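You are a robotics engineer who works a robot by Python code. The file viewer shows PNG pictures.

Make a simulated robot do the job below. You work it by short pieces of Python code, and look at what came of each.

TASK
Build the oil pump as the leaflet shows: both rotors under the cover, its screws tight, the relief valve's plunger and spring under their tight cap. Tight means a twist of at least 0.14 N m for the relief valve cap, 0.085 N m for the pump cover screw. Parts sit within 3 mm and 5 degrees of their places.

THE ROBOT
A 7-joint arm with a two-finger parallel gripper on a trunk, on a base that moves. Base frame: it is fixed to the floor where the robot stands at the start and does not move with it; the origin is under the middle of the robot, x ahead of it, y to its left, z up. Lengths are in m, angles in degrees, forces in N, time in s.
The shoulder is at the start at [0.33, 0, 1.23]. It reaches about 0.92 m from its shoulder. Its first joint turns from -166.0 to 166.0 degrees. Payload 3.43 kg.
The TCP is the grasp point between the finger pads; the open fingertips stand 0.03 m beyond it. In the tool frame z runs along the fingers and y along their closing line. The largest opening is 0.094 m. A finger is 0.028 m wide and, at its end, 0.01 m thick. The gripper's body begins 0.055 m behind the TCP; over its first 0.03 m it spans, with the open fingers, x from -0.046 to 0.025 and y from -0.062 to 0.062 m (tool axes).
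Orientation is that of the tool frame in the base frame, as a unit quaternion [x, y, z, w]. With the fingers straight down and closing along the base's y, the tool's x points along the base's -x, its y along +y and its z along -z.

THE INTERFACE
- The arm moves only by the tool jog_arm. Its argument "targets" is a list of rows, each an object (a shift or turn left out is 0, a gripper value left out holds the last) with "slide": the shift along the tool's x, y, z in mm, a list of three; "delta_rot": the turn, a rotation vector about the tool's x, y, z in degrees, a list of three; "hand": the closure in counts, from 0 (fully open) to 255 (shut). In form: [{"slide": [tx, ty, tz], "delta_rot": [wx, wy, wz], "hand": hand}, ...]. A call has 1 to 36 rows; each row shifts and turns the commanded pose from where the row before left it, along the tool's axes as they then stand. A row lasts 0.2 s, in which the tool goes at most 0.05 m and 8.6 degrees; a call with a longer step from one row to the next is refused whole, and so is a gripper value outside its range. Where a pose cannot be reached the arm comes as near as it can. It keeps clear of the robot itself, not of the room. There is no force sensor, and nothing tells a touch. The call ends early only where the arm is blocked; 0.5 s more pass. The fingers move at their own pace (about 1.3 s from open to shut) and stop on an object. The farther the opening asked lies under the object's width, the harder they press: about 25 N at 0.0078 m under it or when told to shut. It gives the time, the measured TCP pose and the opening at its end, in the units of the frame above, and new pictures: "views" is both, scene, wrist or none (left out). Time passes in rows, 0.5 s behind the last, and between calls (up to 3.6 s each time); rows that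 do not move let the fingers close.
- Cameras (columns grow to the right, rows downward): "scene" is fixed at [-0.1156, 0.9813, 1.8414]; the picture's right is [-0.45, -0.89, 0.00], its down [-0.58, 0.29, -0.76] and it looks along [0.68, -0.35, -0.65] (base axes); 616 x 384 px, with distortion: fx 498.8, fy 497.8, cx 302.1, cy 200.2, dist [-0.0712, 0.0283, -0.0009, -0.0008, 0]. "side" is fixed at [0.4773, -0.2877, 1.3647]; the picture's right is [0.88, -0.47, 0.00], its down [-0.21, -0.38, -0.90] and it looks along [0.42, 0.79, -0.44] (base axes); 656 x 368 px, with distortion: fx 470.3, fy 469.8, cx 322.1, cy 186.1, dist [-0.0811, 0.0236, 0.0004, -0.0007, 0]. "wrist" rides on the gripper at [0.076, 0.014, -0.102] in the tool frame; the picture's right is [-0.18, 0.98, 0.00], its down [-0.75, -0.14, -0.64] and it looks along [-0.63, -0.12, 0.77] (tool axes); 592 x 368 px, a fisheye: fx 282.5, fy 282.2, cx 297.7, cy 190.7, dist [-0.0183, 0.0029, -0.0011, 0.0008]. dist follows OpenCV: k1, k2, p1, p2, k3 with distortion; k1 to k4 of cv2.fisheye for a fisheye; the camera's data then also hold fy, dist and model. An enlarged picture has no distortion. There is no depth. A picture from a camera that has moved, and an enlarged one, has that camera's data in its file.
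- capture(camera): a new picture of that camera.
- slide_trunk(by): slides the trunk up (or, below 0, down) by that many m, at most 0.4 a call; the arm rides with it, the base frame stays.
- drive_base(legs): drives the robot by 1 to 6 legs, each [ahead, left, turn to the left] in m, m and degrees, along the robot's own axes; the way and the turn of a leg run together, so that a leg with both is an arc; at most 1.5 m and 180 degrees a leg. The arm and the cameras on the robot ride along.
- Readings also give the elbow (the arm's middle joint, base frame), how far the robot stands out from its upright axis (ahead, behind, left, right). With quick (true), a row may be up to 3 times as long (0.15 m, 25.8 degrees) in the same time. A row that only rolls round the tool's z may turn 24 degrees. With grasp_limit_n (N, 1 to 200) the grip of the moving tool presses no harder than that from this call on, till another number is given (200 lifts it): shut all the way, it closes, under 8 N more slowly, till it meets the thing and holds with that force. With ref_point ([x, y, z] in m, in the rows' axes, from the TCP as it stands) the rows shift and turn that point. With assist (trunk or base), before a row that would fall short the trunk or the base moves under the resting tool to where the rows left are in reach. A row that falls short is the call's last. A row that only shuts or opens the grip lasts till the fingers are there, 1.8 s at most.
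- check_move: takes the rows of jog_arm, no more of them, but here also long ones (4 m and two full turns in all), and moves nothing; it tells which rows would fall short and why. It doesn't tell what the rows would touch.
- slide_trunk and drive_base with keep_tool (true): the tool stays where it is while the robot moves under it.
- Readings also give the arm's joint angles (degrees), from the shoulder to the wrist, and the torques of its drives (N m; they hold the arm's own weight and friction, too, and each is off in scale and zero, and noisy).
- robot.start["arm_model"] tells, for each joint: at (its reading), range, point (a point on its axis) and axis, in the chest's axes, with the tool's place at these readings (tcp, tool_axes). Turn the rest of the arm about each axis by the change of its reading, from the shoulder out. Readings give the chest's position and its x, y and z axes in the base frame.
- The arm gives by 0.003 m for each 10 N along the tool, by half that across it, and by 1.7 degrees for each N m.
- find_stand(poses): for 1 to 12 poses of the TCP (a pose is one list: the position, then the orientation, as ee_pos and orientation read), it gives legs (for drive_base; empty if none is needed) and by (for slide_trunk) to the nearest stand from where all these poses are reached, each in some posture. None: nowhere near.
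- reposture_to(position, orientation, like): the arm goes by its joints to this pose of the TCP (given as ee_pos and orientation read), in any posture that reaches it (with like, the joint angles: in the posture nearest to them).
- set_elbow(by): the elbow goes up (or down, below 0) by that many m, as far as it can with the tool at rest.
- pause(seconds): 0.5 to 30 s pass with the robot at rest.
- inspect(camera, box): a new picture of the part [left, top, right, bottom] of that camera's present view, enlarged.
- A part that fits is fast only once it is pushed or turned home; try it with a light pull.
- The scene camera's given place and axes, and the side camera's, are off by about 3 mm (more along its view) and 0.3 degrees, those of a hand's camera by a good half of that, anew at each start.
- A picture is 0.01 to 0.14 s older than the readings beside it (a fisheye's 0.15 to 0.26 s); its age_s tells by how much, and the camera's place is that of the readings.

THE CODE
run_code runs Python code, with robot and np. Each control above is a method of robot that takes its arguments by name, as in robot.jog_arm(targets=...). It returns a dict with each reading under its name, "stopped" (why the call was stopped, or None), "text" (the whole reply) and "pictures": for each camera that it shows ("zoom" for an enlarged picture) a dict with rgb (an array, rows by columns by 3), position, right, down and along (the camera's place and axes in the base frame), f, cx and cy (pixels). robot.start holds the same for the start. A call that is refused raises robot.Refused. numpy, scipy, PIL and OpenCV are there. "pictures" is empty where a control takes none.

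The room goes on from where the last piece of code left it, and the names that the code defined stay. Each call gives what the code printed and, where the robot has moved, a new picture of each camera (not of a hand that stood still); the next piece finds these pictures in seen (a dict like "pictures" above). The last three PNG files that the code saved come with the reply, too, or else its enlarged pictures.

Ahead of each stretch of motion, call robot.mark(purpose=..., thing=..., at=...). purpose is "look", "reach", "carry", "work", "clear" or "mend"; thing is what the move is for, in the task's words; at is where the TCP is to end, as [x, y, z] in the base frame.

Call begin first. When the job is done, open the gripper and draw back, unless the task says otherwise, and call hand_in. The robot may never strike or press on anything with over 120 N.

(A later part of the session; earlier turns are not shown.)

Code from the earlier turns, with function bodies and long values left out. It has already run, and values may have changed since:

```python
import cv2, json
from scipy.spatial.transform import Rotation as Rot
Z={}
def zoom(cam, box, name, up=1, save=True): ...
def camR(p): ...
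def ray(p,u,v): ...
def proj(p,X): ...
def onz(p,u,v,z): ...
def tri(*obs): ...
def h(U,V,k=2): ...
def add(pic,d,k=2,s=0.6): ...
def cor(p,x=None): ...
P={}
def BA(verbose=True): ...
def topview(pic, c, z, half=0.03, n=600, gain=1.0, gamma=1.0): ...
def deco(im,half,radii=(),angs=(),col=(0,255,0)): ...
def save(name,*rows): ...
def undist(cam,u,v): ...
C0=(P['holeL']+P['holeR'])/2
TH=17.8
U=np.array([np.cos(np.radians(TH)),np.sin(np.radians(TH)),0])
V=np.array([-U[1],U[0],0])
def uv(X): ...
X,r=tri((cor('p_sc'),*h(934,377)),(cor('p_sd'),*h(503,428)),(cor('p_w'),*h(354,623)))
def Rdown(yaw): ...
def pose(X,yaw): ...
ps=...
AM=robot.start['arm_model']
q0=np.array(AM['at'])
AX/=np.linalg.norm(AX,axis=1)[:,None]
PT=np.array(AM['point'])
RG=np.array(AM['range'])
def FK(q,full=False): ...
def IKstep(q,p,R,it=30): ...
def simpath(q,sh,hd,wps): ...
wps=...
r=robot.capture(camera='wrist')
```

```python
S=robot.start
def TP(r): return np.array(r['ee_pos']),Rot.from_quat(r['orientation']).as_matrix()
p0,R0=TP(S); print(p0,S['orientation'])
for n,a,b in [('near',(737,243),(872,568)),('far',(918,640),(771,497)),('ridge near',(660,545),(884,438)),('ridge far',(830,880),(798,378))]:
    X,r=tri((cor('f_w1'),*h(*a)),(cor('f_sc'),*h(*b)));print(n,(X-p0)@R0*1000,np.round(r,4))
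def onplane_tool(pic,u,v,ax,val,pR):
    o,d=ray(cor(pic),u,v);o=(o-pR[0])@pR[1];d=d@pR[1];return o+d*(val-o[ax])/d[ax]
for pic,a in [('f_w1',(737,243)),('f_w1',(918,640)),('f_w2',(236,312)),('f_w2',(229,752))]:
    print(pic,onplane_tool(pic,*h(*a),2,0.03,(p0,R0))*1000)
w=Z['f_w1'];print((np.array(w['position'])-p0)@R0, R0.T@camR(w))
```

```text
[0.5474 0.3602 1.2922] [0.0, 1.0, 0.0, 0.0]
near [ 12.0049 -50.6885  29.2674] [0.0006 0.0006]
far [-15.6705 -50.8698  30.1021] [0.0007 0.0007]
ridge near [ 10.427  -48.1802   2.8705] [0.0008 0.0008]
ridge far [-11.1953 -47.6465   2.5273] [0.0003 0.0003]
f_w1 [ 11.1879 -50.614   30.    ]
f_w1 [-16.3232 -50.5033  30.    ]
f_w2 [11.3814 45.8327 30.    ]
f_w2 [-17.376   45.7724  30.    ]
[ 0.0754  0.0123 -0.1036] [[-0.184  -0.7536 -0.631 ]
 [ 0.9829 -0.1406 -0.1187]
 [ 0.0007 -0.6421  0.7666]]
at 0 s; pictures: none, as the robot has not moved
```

```python
LOG=[]
def show(r):
    global S
    S=r; LOG.append({k:v for k,v in r.items() if k not in('pictures','text')})
    p,R=TP(r); e=(Rot.from_matrix(R)*Rdown(0).inv()).as_euler('ZYX',degrees=True)
    print('t',r['clock'],'stop',r['stopped'],'pos',p,'yaw/tilt',np.round(e,2),'w',r['grip_width'],'\n  q',r['joint angles'],'\n  tau',r['joint torques'],'elbow',np.round(uv(np.array(r['elbow'])),3),'chest',r['chest position'])
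    return r
for n in Z: Z[n].setdefault('pR',TP(robot.start))
robot.mark(purpose='reach',thing='outer rotor',at=[0.633,0.724,1.37])
r=show(robot.drive_base(legs=[[0.2665,0.2596,17.8]]))
print(r['text'])
r=show(robot.slide_trunk(by=0.08))
print(r['text'])
```

```text
t 3.0 stop None pos [0.6358 0.7967 1.2934] yaw/tilt [17.25  0.02 -0.11] w 0.0939 
  q [-9.0, 106.9, -64.4, 91.7, -70.6, 113.9, -71.3] 
  tau [0.53, 24.34, 7.46, -1.13, 1.24, -0.21, -0.06] elbow [0.058 0.068 1.354] chest [0.5354, 0.3896, 1.2296]
clock: 3.0
ee_pos: [0.6358, 0.7967, 1.2934]
orientation: [-0.15, 0.989, -0.001, 0.0]
grip_width: 0.0939
joint angles: [-9.0, 106.9, -64.4, 91.7, -70.6, 113.9, -71.3]
joint torques: [0.53, 24.34, 7.46, -1.13, 1.24, -0.21, -0.06]
elbow: [0.8348, 0.5752, 1.3536]
trunk travel left (down, up): [-0.425, 0.185]
robot x, y, heading: [0.2217, 0.2927, 17.4]
stands out: [0.741, 0.45, 0.43, 0.345]
chest position: [0.5354, 0.3896, 1.2296]
chest axes: [[0.9549, 0.297, 0.0], [-0.297, 0.9549, 0.0], [0.0, 0.0, 1.0]]
t 4.6 stop None pos [0.6366 0.7962 1.3725] yaw/tilt [17.25  0.02 -0.11] w 0.0939 
  q [-9.0, 107.1, -64.3, 91.4, -70.5, 114.0, -71.4] 
  tau [0.59, 25.04, 6.98, -1.28, 1.32, -0.14, -0.1] elbow [0.053 0.066 1.435] chest [0.535, 0.3885, 1.307]
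clock: 4.6
ee_pos: [0.6366, 0.7962, 1.3725]
orientation: [-0.15, 0.989, -0.001, 0.0]
grip_width: 0.0939
joint angles: [-9.0, 107.1, -64.3, 91.4, -70.5, 114.0, -71.4]
joint torques: [0.59, 25.04, 6.98, -1.28, 1.32, -0.14, -0.1]
elbow: [0.8305, 0.572, 1.4348]
trunk travel left (down, up): [-0.505, 0.105]
robot x, y, heading: [0.2215, 0.2923, 17.4]
stands out: [0.741, 0.45, 0.43, 0.345]
chest position: [0.535, 0.3885, 1.307]
chest axes: [[0.955, 0.2967, 0.0], [-0.2967, 0.955, 0.0], [0.0, 0.0, 1.0]]
at 5 s; pictures: scene, wrist, side
```

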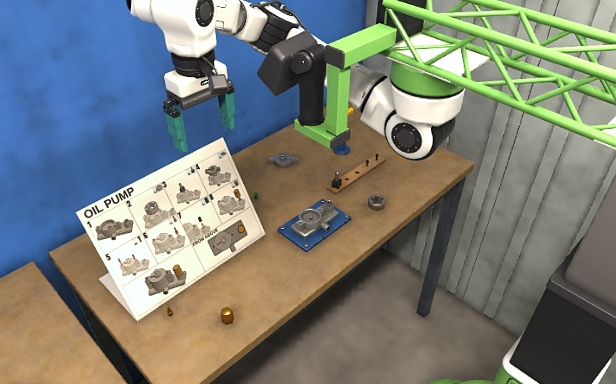

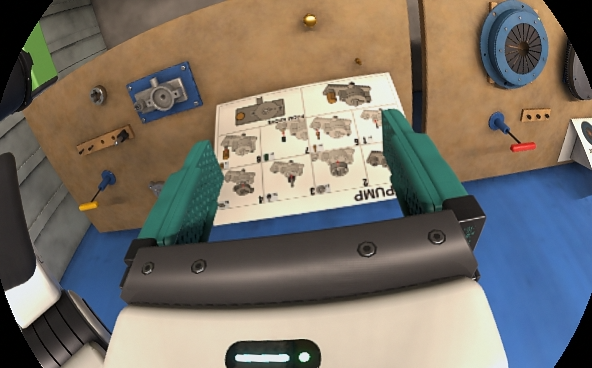

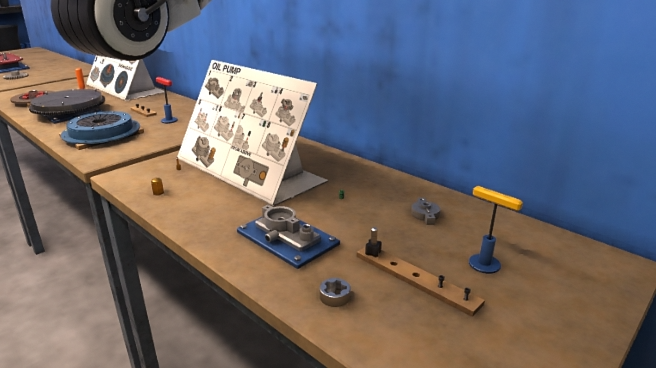

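```python
_zoom=zoom
def zoom(cam,box,name,up=2,save=True):
    p=_zoom(cam,box,name,up,save); p['pR']=TP(S); p['t']=S['clock']; return p
def projraw(cam,X):
    p=dict(robot.capture(camera=cam)['pictures'][cam]);p['cam']=cam;q=cor(p)
    c=(np.atleast_2d(X)-q['position'])@camR(q)
    K=np.array([[p['f'],0,p['cx']],[0,p['fy'],p['cy']],[0,0,1]])
    if p['model']=='fisheye': return cv2.fisheye.projectPoints(c[None],np.zeros(3),np.zeros(3),K,np.array(p['dist']))[0][0]
    return cv2.projectPoints(c,np.zeros(3),np.zeros(3),K,np.array(p['dist']))[0][:,0]
def look(cam,X,name,w=None,up=2,save=True):
    W,H={'scene':(616,384),'side':(656,368),'wrist':(592,368)}[cam]
    w=w or {'scene':100,'side':109,'wrist':98}[cam]; hh=w if cam=='wrist' else w*H/W
    u,v=projraw(cam,X)[0]; l=min(max(u-w/2,0),W-w); t=min(max(v-hh/2,0),H-hh)
    return zoom(cam,[l,t,l+w,t+hh],name,up,save)
a=look('wrist',C0,'b_w2');b=look('wrist',(P['capTop']+P['plTop'])/2,'p_w2')
p,R=TP(S);print((a['position']-p)@R,R.T@camR(a))
c=look('scene',p+[0,0,0.02],'f_sc2')
```

```text
[ 0.0758  0.0143 -0.1032] [[-0.1853 -0.7546 -0.6295]
 [ 0.9827 -0.1426 -0.1183]
 [-0.0005 -0.6405  0.768 ]]
at 5 s; pictures: b_w2.png, p_w2.png, f_sc2.png
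```

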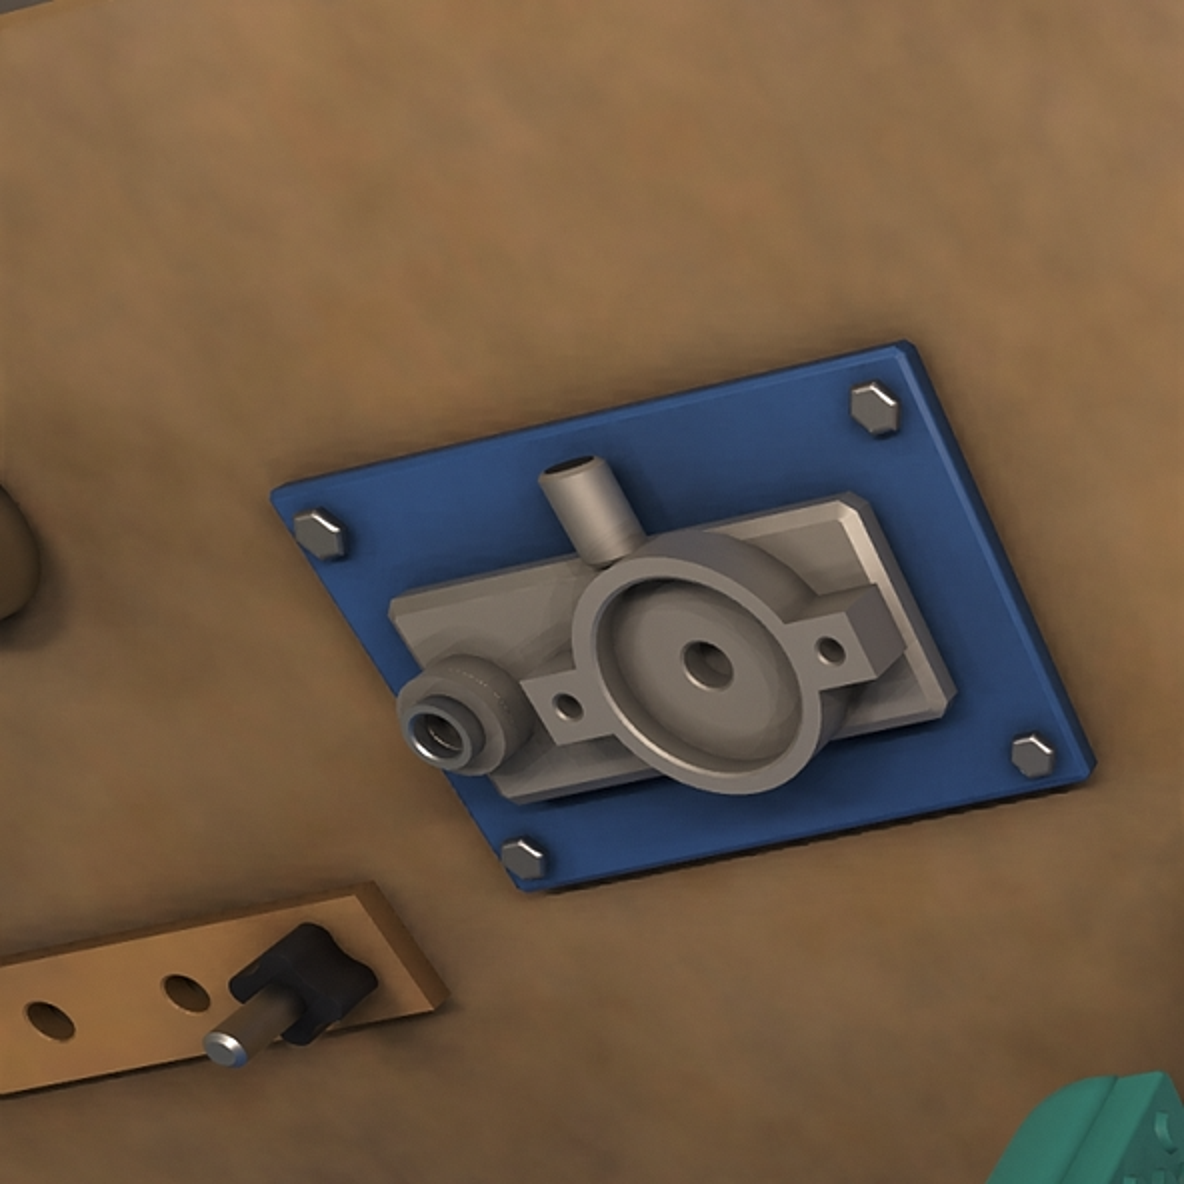

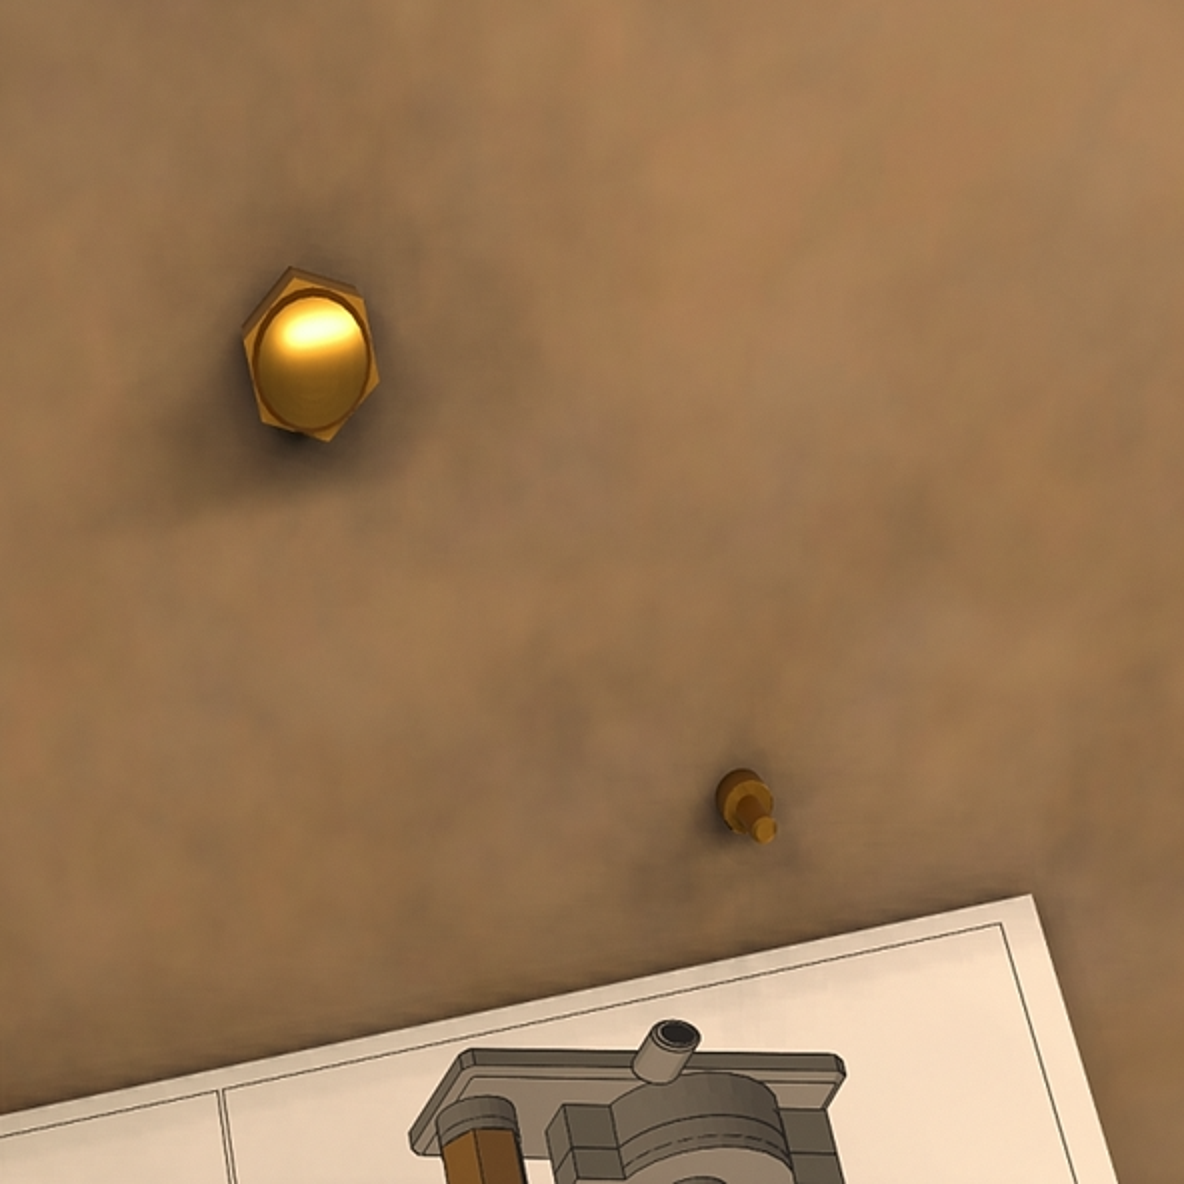

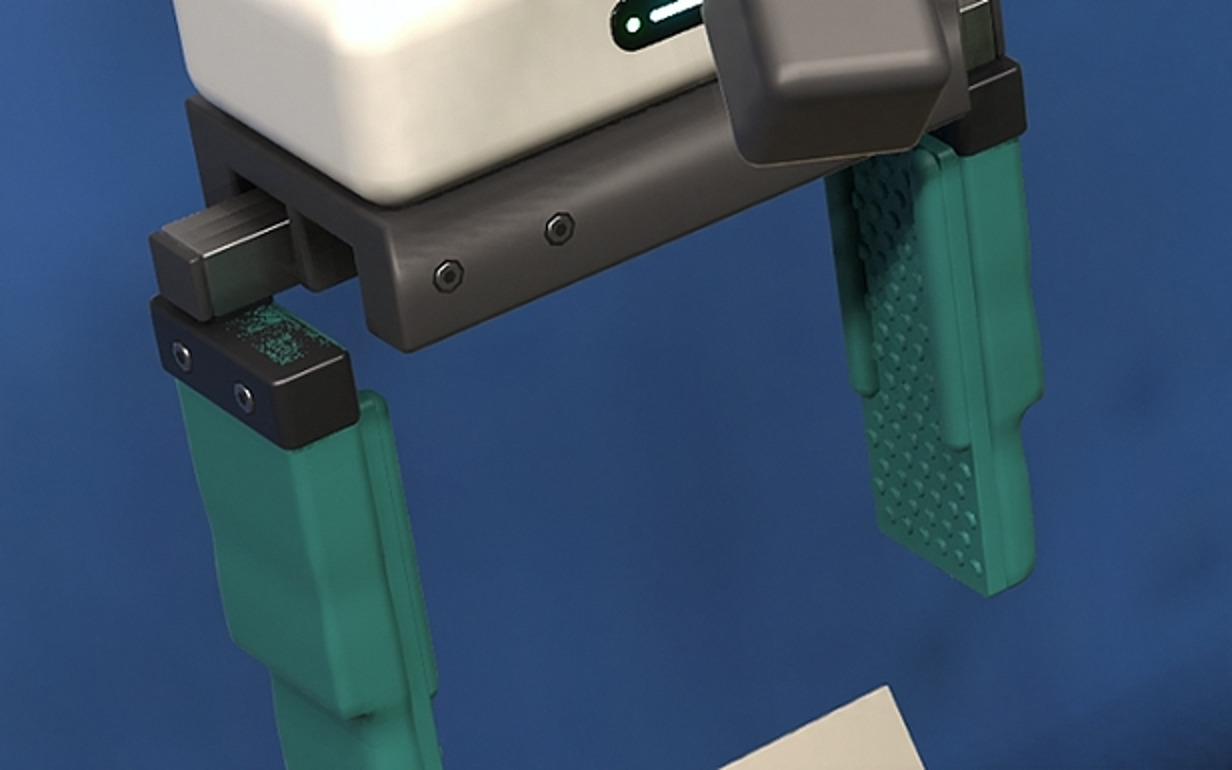

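```python
add('b_w2',dict(holeL=(830,650),holeR=(568,707),valve=(438,736),shaft=(707,665),boltA=(872,409),boltB=(315,534),boltC=(521,860),boltD=(1031,756),inTop=(222,1048),rh1=(186,993),rh2=(51,1021),rNLt=(356,895),rFLt=(433,1010)))
add('b_sc',dict(boltD=(220,455)))
add('p_w2',dict(plTop=(765,830),lfL=(1032,894))); add('p_w',dict(lfL=(746,781))); add('lf_w',dict(lfL=(723,170)),s=1.0)
BA()
for n in ['holeL','holeR','valve','shaft','inTop','plTop','outer','rNLb']: print(n,P[n])
for pic,a in [('f_w1',(737,243)),('f_w1',(918,640)),('f_w2',(236,312)),('f_w2',(229,752))]:
    print(pic,onplane_tool(pic,*h(*a),2,0.03,(p0,R0))*1000)
```

```text
rms 0.6218038012146619
  big ('b_w2', 'inTop') [-0.666  2.642]
scene [ 1.0459  1.0086 -1.6902] [-0.2424 -0.1591  0.0861]
side [1.0017 1.7866 0.2566] [-0.0105  0.0571 -0.2619]
wrist [ 0.3234  0.4185 -1.8079] [ 0.0755 -0.0875 -0.0031]
holeL [0.7884 0.5301 0.8917]
holeR [0.8123 0.4557 0.8919]
valve [0.8241 0.4186 0.8941]
shaft [0.8011 0.4903 0.8801]
inTop [0.9243 0.3335 0.907 ]
plTop [0.6874 0.9376 0.8745]
outer [0.8008 0.2642 0.8618]
rNLb [0.8983 0.351  0.8403]
f_w1 [ 11.1918 -50.8834  30.    ]
f_w1 [-16.3196 -50.7387  30.    ]
f_w2 [11.5015 45.5656 30.    ]
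f_w2 [-17.2578  45.541   30.    ]
at 5 s; pictures: none, as the robot has not moved
```

```python
MP=np.array([0.076,0.014,-0.1025])   # nominal wrist camera place in the tool frame (refined below)
MR=(Rot.from_matrix(Z['b_w']['pR'][1].T@camR(Z['b_w']))).as_matrix()
MR=Rot.from_matrix([MR,Z['b_w2']['pR'][1].T@camR(Z['b_w2'])]).mean().as_matrix()
HIST=[]
def tool(pic=None):
    w=pic if pic is not None else robot.capture(camera='wrist')['pictures']['wrist']
    if isinstance(w,str): w=Z[w]
    R=camR(w)@MR.T
    return np.array(w['position'])-R@MP,R
def ypr(R): return (Rot.from_matrix(R)*Rdown(0).inv()).as_euler('ZYX',degrees=True)
pc,Rc=tool(); CMD=dict(p=pc,R=Rc,yaw=ypr(Rc)[0],hand=0)
def cnt(w): return int(np.clip(round(255*(1-w/0.094)),0,255))
def plan(wps,v=0.04,wv=8.0,acc=0.016,blend=0.04,vend=None,tilt=None):
    # wps: list of (position, yaw, opening or None); corners are rounded, speed is eased in and out
    pts=[np.r_[CMD['p'],CMD['yaw']]]+[np.r_[w[0],w[1]] for w in wps]
    k=v/wv; sc=np.array([1,1,1,k]); Q=[p*sc for p in pts]
    nrm=lambda d:np.maximum(np.linalg.norm(d[...,:3],axis=-1),np.abs(d[...,3]))
    curve=[Q[0]];seg=[0]
    for i in range(1,len(Q)):
        if i<len(Q)-1:
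            b=blend[i-1] if isinstance(blend,(list,tuple)) else blend
            d0,d1=Q[i-1]-Q[i],Q[i+1]-Q[i];l0,l1=nrm(d0),nrm(d1)
            A=Q[i]+d0/l0*min(b,l0*(0.9 if i==1 else 0.5));B=Q[i]+d1/l1*min(b,l1*(0.9 if i==len(Q)-2 else 0.5))
            for t in np.linspace(0,1,21): curve.append((1-t)**2*A+2*t*(1-t)*Q[i]+t*t*B);seg.append(i-1 if t<=0.5 else i)
        else: curve.append(Q[i]);seg.append(i-1)
    curve=np.array(curve);s=np.r_[0,np.cumsum(nrm(np.diff(curve,axis=0))+1e-9)];L=s[-1]
    n=1
    while True:
        i=np.arange(n);st=np.minimum(v,np.minimum(acc*(i+1),(vend or acc*0.7)+acc*(n-1-i)))
        if st.sum()>=L:break
        n+=1
    ss=np.cumsum(st)*L/st.sum()
    out=[]
    for x in ss:
        q=np.array([np.interp(x,s,curve[:,j]) for j in range(4)])/sc
        w=wps[seg[min(np.searchsorted(s,x),len(seg)-1)]][2]
        out.append((q[:3],q[3],w))
    return out
TILT=np.eye(3)
def torows(poses):
    p,R=CMD['p'].copy(),CMD['R'].copy();rows=[];hand=CMD['hand']
    for X,y,w in poses:
        R2=Rdown(y).as_matrix()@TILT
        row={}
        sl=R.T@(np.array(X)-p)*1000; dr=np.degrees(Rot.from_matrix(R.T@R2).as_rotvec())
        sl[np.abs(sl)<1e-4]=0; dr[np.abs(dr)<1e-4]=0
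        row={'slide':[round(float(a),4) for a in sl],'delta_rot':[round(float(a),4) for a in dr]}
        if w is not None: hand=cnt(w)
        row['hand']=hand
        rows.append(row);p,R=np.array(X,float),R2
    return rows,dict(p=p,R=R,yaw=poses[-1][1],hand=hand)
def run(poses,**kw):
    rows,new=torows(poses)
    r=robot.jog_arm(targets=rows,**kw); CMD.update(new); show(r)
    p,R=tool(); HIST.append((dict(CMD),p,R,r['ee_pos'],r['orientation'],r['joint angles']))
    print('  rows',len(rows),'cam-tool',p,np.round(ypr(R),2),'minus cmd (mm)',np.round((p-CMD['p'])*1000,2))
    if r['stopped']: print(r['text'])
    return r
def chk(poses):
    out=robot.check_move(targets=torows(poses)[0]); print(len(poses),out['text'])
print(CMD)
o=P['outer']
ps=plan([([0.76,0.42,1.12],-22,0.07),([o[0],o[1],0.97],-40,0.07),([o[0],o[1],0.915],-40,0.07)],blend=[0.15,0.05])
for x in ps: print(x)
chk(ps)
```

```text
{'p': array([0.6366, 0.7966, 1.3731]), 'R': array([[-0.9552, -0.2959, -0.0008],
       [-0.2959,  0.9552, -0.0015],
       [ 0.0012, -0.0012, -1.    ]]), 'yaw': np.float64(17.211470160909386), 'hand': 0}
(array([0.6406, 0.7842, 1.3648]), np.float64(15.924779961473186), 0.07)
(array([0.6487, 0.7595, 1.3482]), np.float64(13.35139956260079), 0.07)
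(array([0.6588, 0.7286, 1.3274]), np.float64(10.134674064010294), 0.07)
(array([0.669 , 0.6977, 1.3067]), np.float64(6.917948565419798), 0.07)
(array([0.6791, 0.6668, 1.2859]), np.float64(3.701223066829301), 0.07)
(array([0.6892, 0.6359, 1.2651]), np.float64(0.48449756823880363), 0.07)
(array([0.6993, 0.605 , 1.2444]), np.float64(-2.732227930351694), 0.07)
(array([0.7095, 0.5741, 1.2236]), np.float64(-5.9489534289421915), 0.07)
(array([0.7196, 0.5433, 1.2029]), np.float64(-9.165678927532683), 0.07)
(array([0.7296, 0.5125, 1.1818]), np.float64(-12.38204008616149), 0.07)
(array([0.7393, 0.482 , 1.1603]), np.float64(-15.596803483622784), 0.07)
(array([0.7487, 0.452 , 1.138 ]), np.float64(-18.808225361552402), 0.07)
(array([0.7577, 0.4224, 1.1149]), np.float64(-22.014007263249013), 0.07)
(array([0.7663, 0.3933, 1.0911]), np.float64(-25.21094359299844), 0.07)
(array([0.7743, 0.3649, 1.0662]), np.float64(-28.394189444685047), 0.07)
(array([0.7817, 0.3373, 1.0404]), np.float64(-31.55772702045203), 0.07)
(array([0.7888, 0.31  , 1.0141]), np.float64(-34.71258807222473), 0.07)
(array([0.7956, 0.2842, 0.9862]), np.float64(-37.68619623861852), 0.07)
(array([0.7998, 0.2681, 0.9517]), np.float64(-39.546475699459045), 0.07)
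(array([0.8008, 0.2643, 0.9258]), np.float64(-39.987315122766226), 0.07)
(array([0.8008, 0.2642, 0.915 ]), np.float64(-40.0), 0.07)
21 would fall short: row 3, 4, 5, 6, 7, 8, 9, 10, 11, 12, 13, 14, 15, 16, 17, 18 (row 3: the arm would meet the robot's body; short by 0.02 m and 2.0 degrees; another posture of the arm reaches the last pose; with assist the robot looks for a place from which the rows are in reach)
at 5 s; pictures: scene, wrist, side
```

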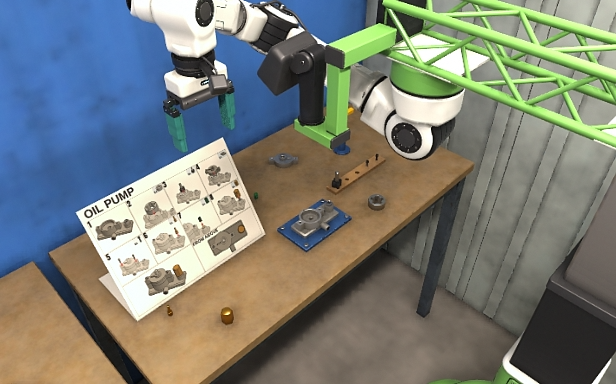

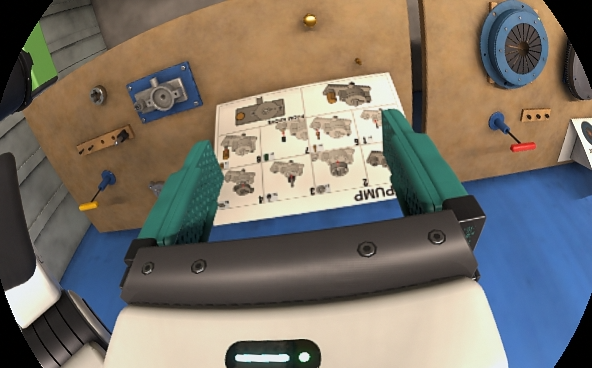

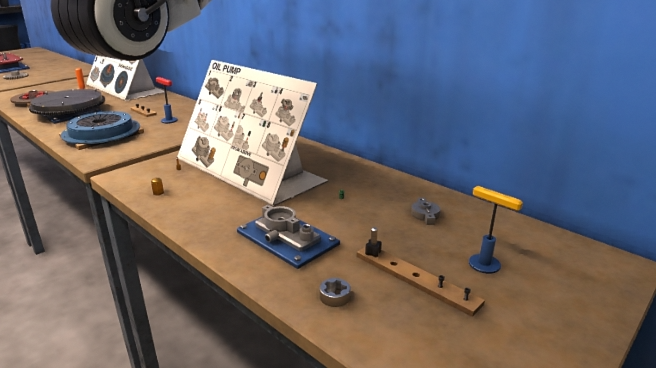

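```python
def W(u,v,z): X=C0+u*U+v*V; X[2]=z; return X
print(uv(CMD['p']))
for name,mid in dict(a=[(W(-0.03,0.30,1.15),5,0.07),(W(-0.03,0.0,1.04),-22,0.07)],
                     b=[(W(-0.02,0.28,1.10),5,0.07),(W(-0.02,0.0,1.0),-22,0.07)],
                     c=[(W(0.06,0.2,1.25),5,0.07),(W(0.06,0.0,1.1),-22,0.07)],
                     d=[(W(-0.02,0.24,1.08),0,0.07)]).items():
    ps=plan(mid+[([o[0],o[1],0.985],-40,0.07),([o[0],o[1],0.915],-40,0.07)],blend=[0.15]*len(mid)+[0.05])
    print(name);chk(ps)
a=zoom('scene',[230,0,480,170],'hd_sc')
```

```text
[-0.0627  0.3394  1.3731]
a
22 every row is in reach
b
23 every row is in reach
c
22 every row is in reach
d
23 every row is in reach
at 5 s; pictures: scene, wrist, side, hd_sc.png
```

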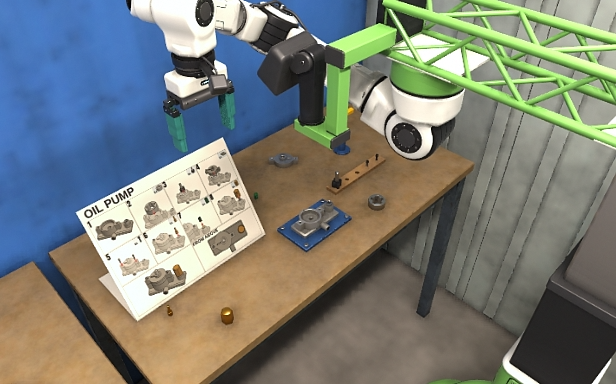

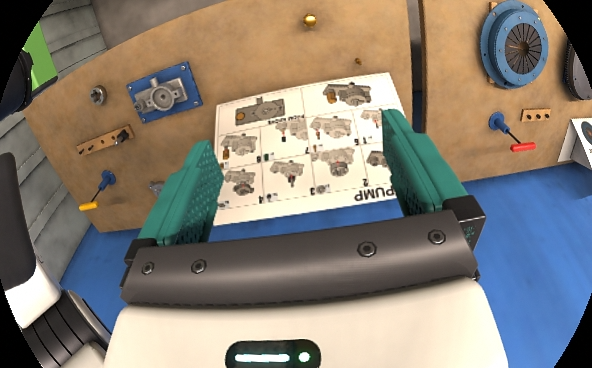

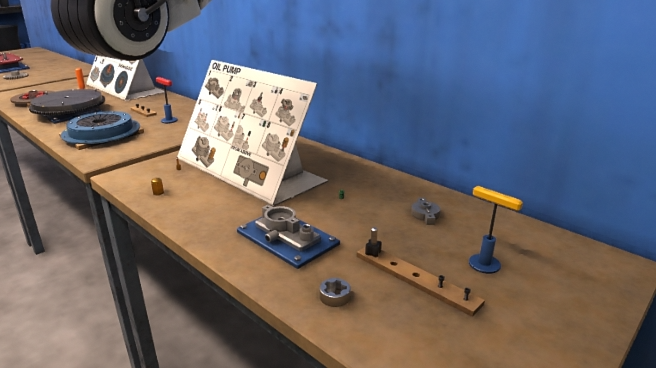

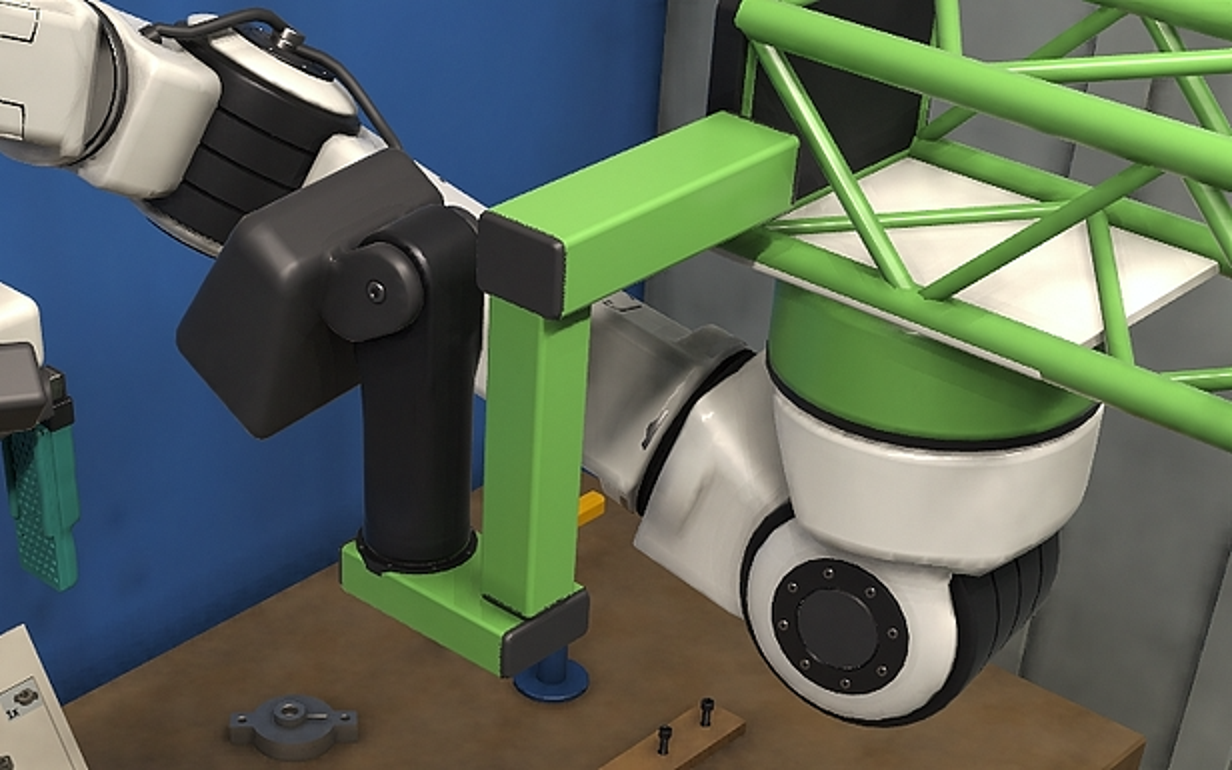

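```python
ps=plan([(W(-0.03,0.30,1.15),5,0.07),(W(-0.03,0.0,1.04),-22,0.07),([o[0],o[1],0.985],-40,0.07),([o[0],o[1],0.915],-40,0.07)],blend=[0.15,0.15,0.05])
robot.mark(purpose='reach',thing='outer rotor',at=[o[0],o[1],0.884])
r=run(ps)
a=look('wrist',o,'o_w3',w=130)
b=look('side',o+[0,0,0.015],'o_sd3')
c=look('scene',o+[0,0,0.015],'o_sc3')
```

```text
t 10.1 stop None pos [0.8032 0.2659 0.9139] yaw/tilt [-39.77   0.29   0.14] w 0.07 
  q [100.1, 83.9, -120.3, 122.1, -112.3, 68.2, -95.2] 
  tau [0.69, 20.87, 6.74, 2.92, 1.32, -0.12, -0.08] elbow [-0.321 -0.384  1.252] chest [0.5354, 0.3879, 1.3108]
  rows 22 cam-tool [0.8027 0.2656 0.9139] [-39.7    0.17   0.17] minus cmd (mm) [ 1.85  1.41 -1.07]
at 10 s; pictures: scene, wrist, side, o_w3.png, o_sd3.png, o_sc3.png
```

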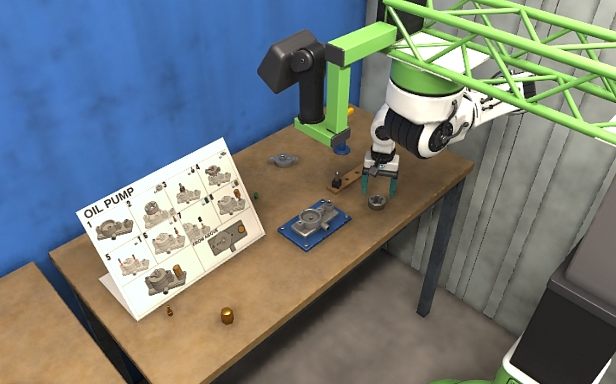

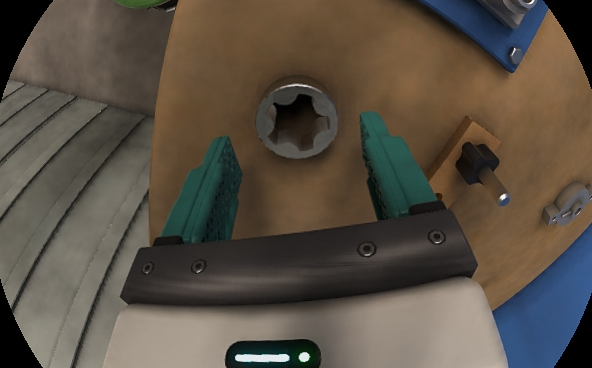

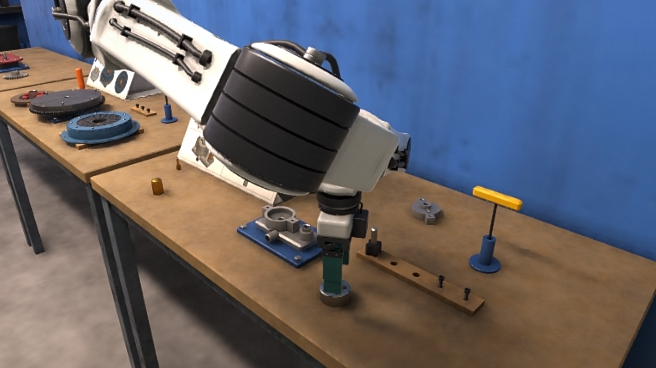

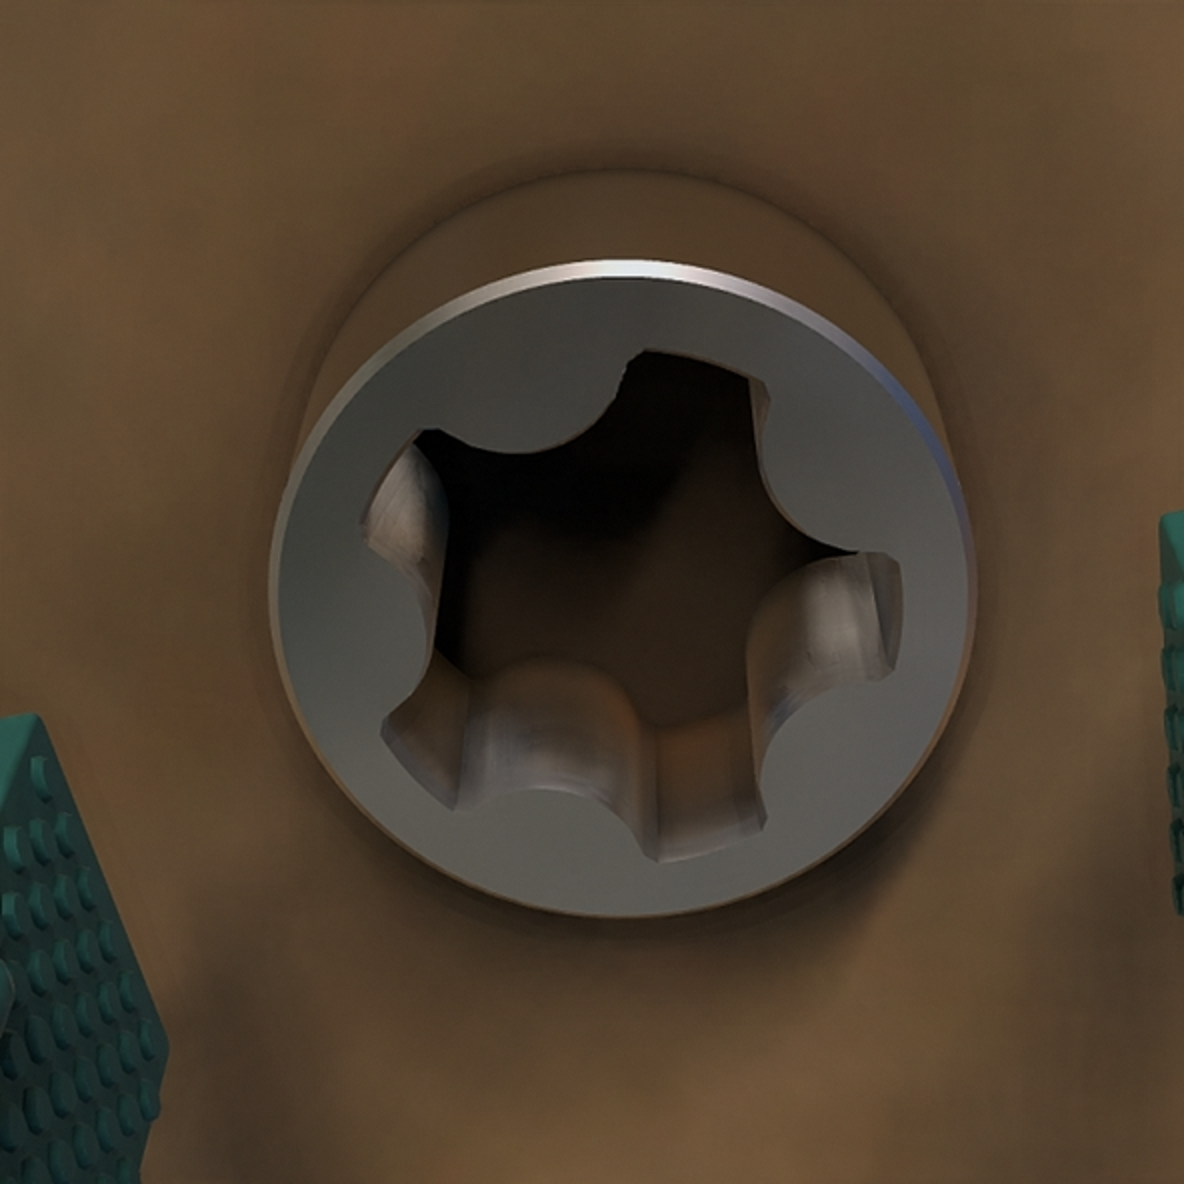

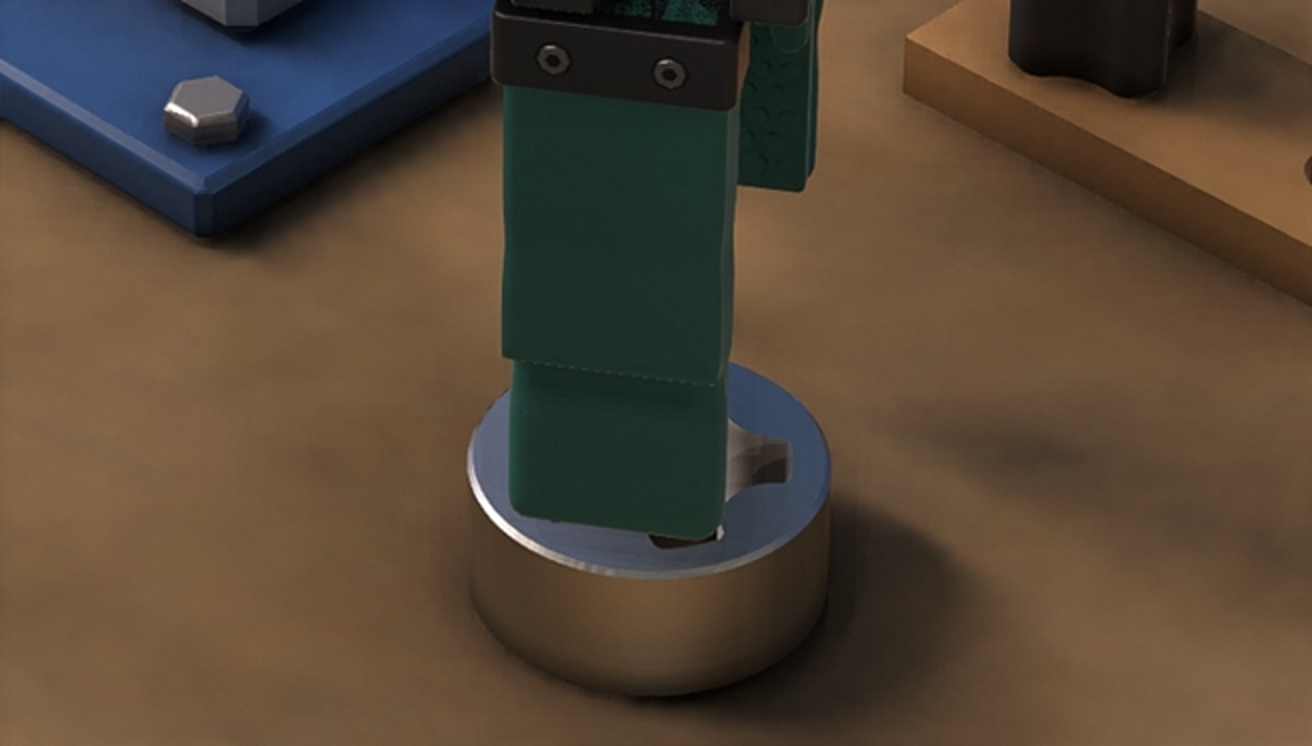

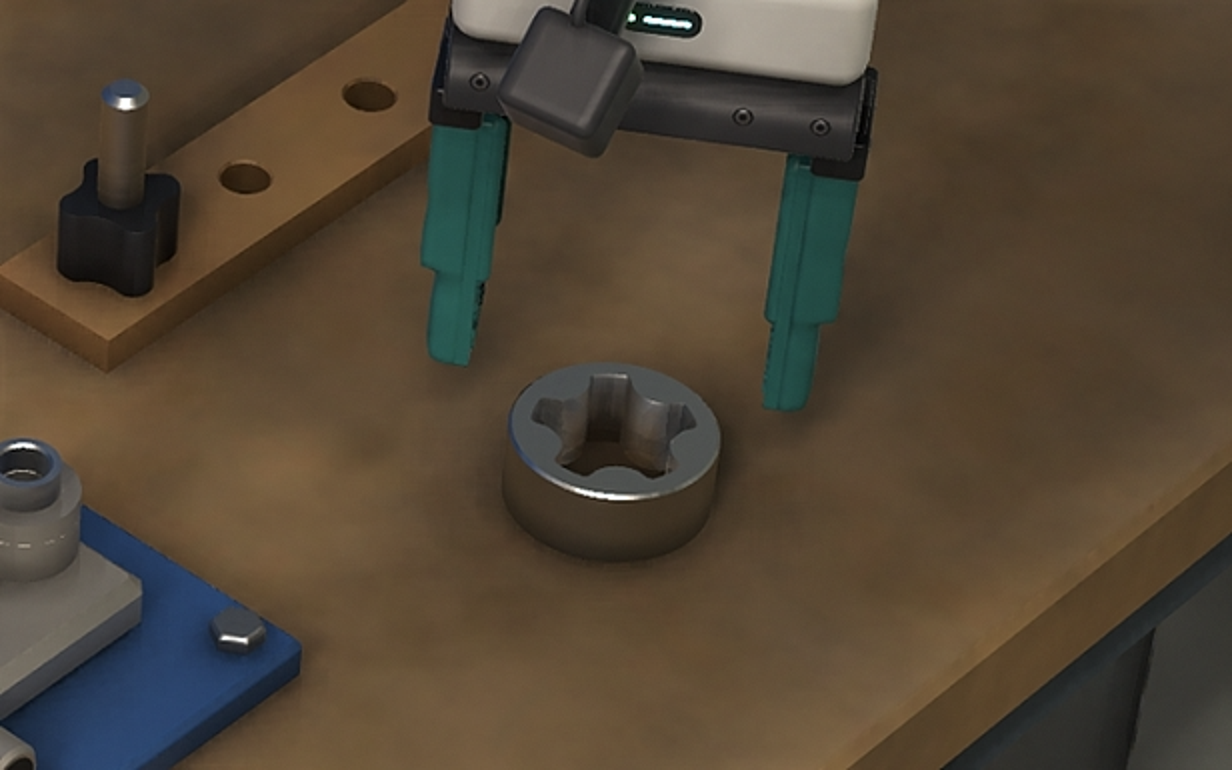

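```python
a=zoom('wrist',[440,0,560,100],'b_w3')
b=zoom('wrist',[425,105,530,215],'r_w3')
c=zoom('wrist',[130,100,470,290],'g_w3')
```

```text
at 10 s; pictures: b_w3.png, r_w3.png, g_w3.png
```

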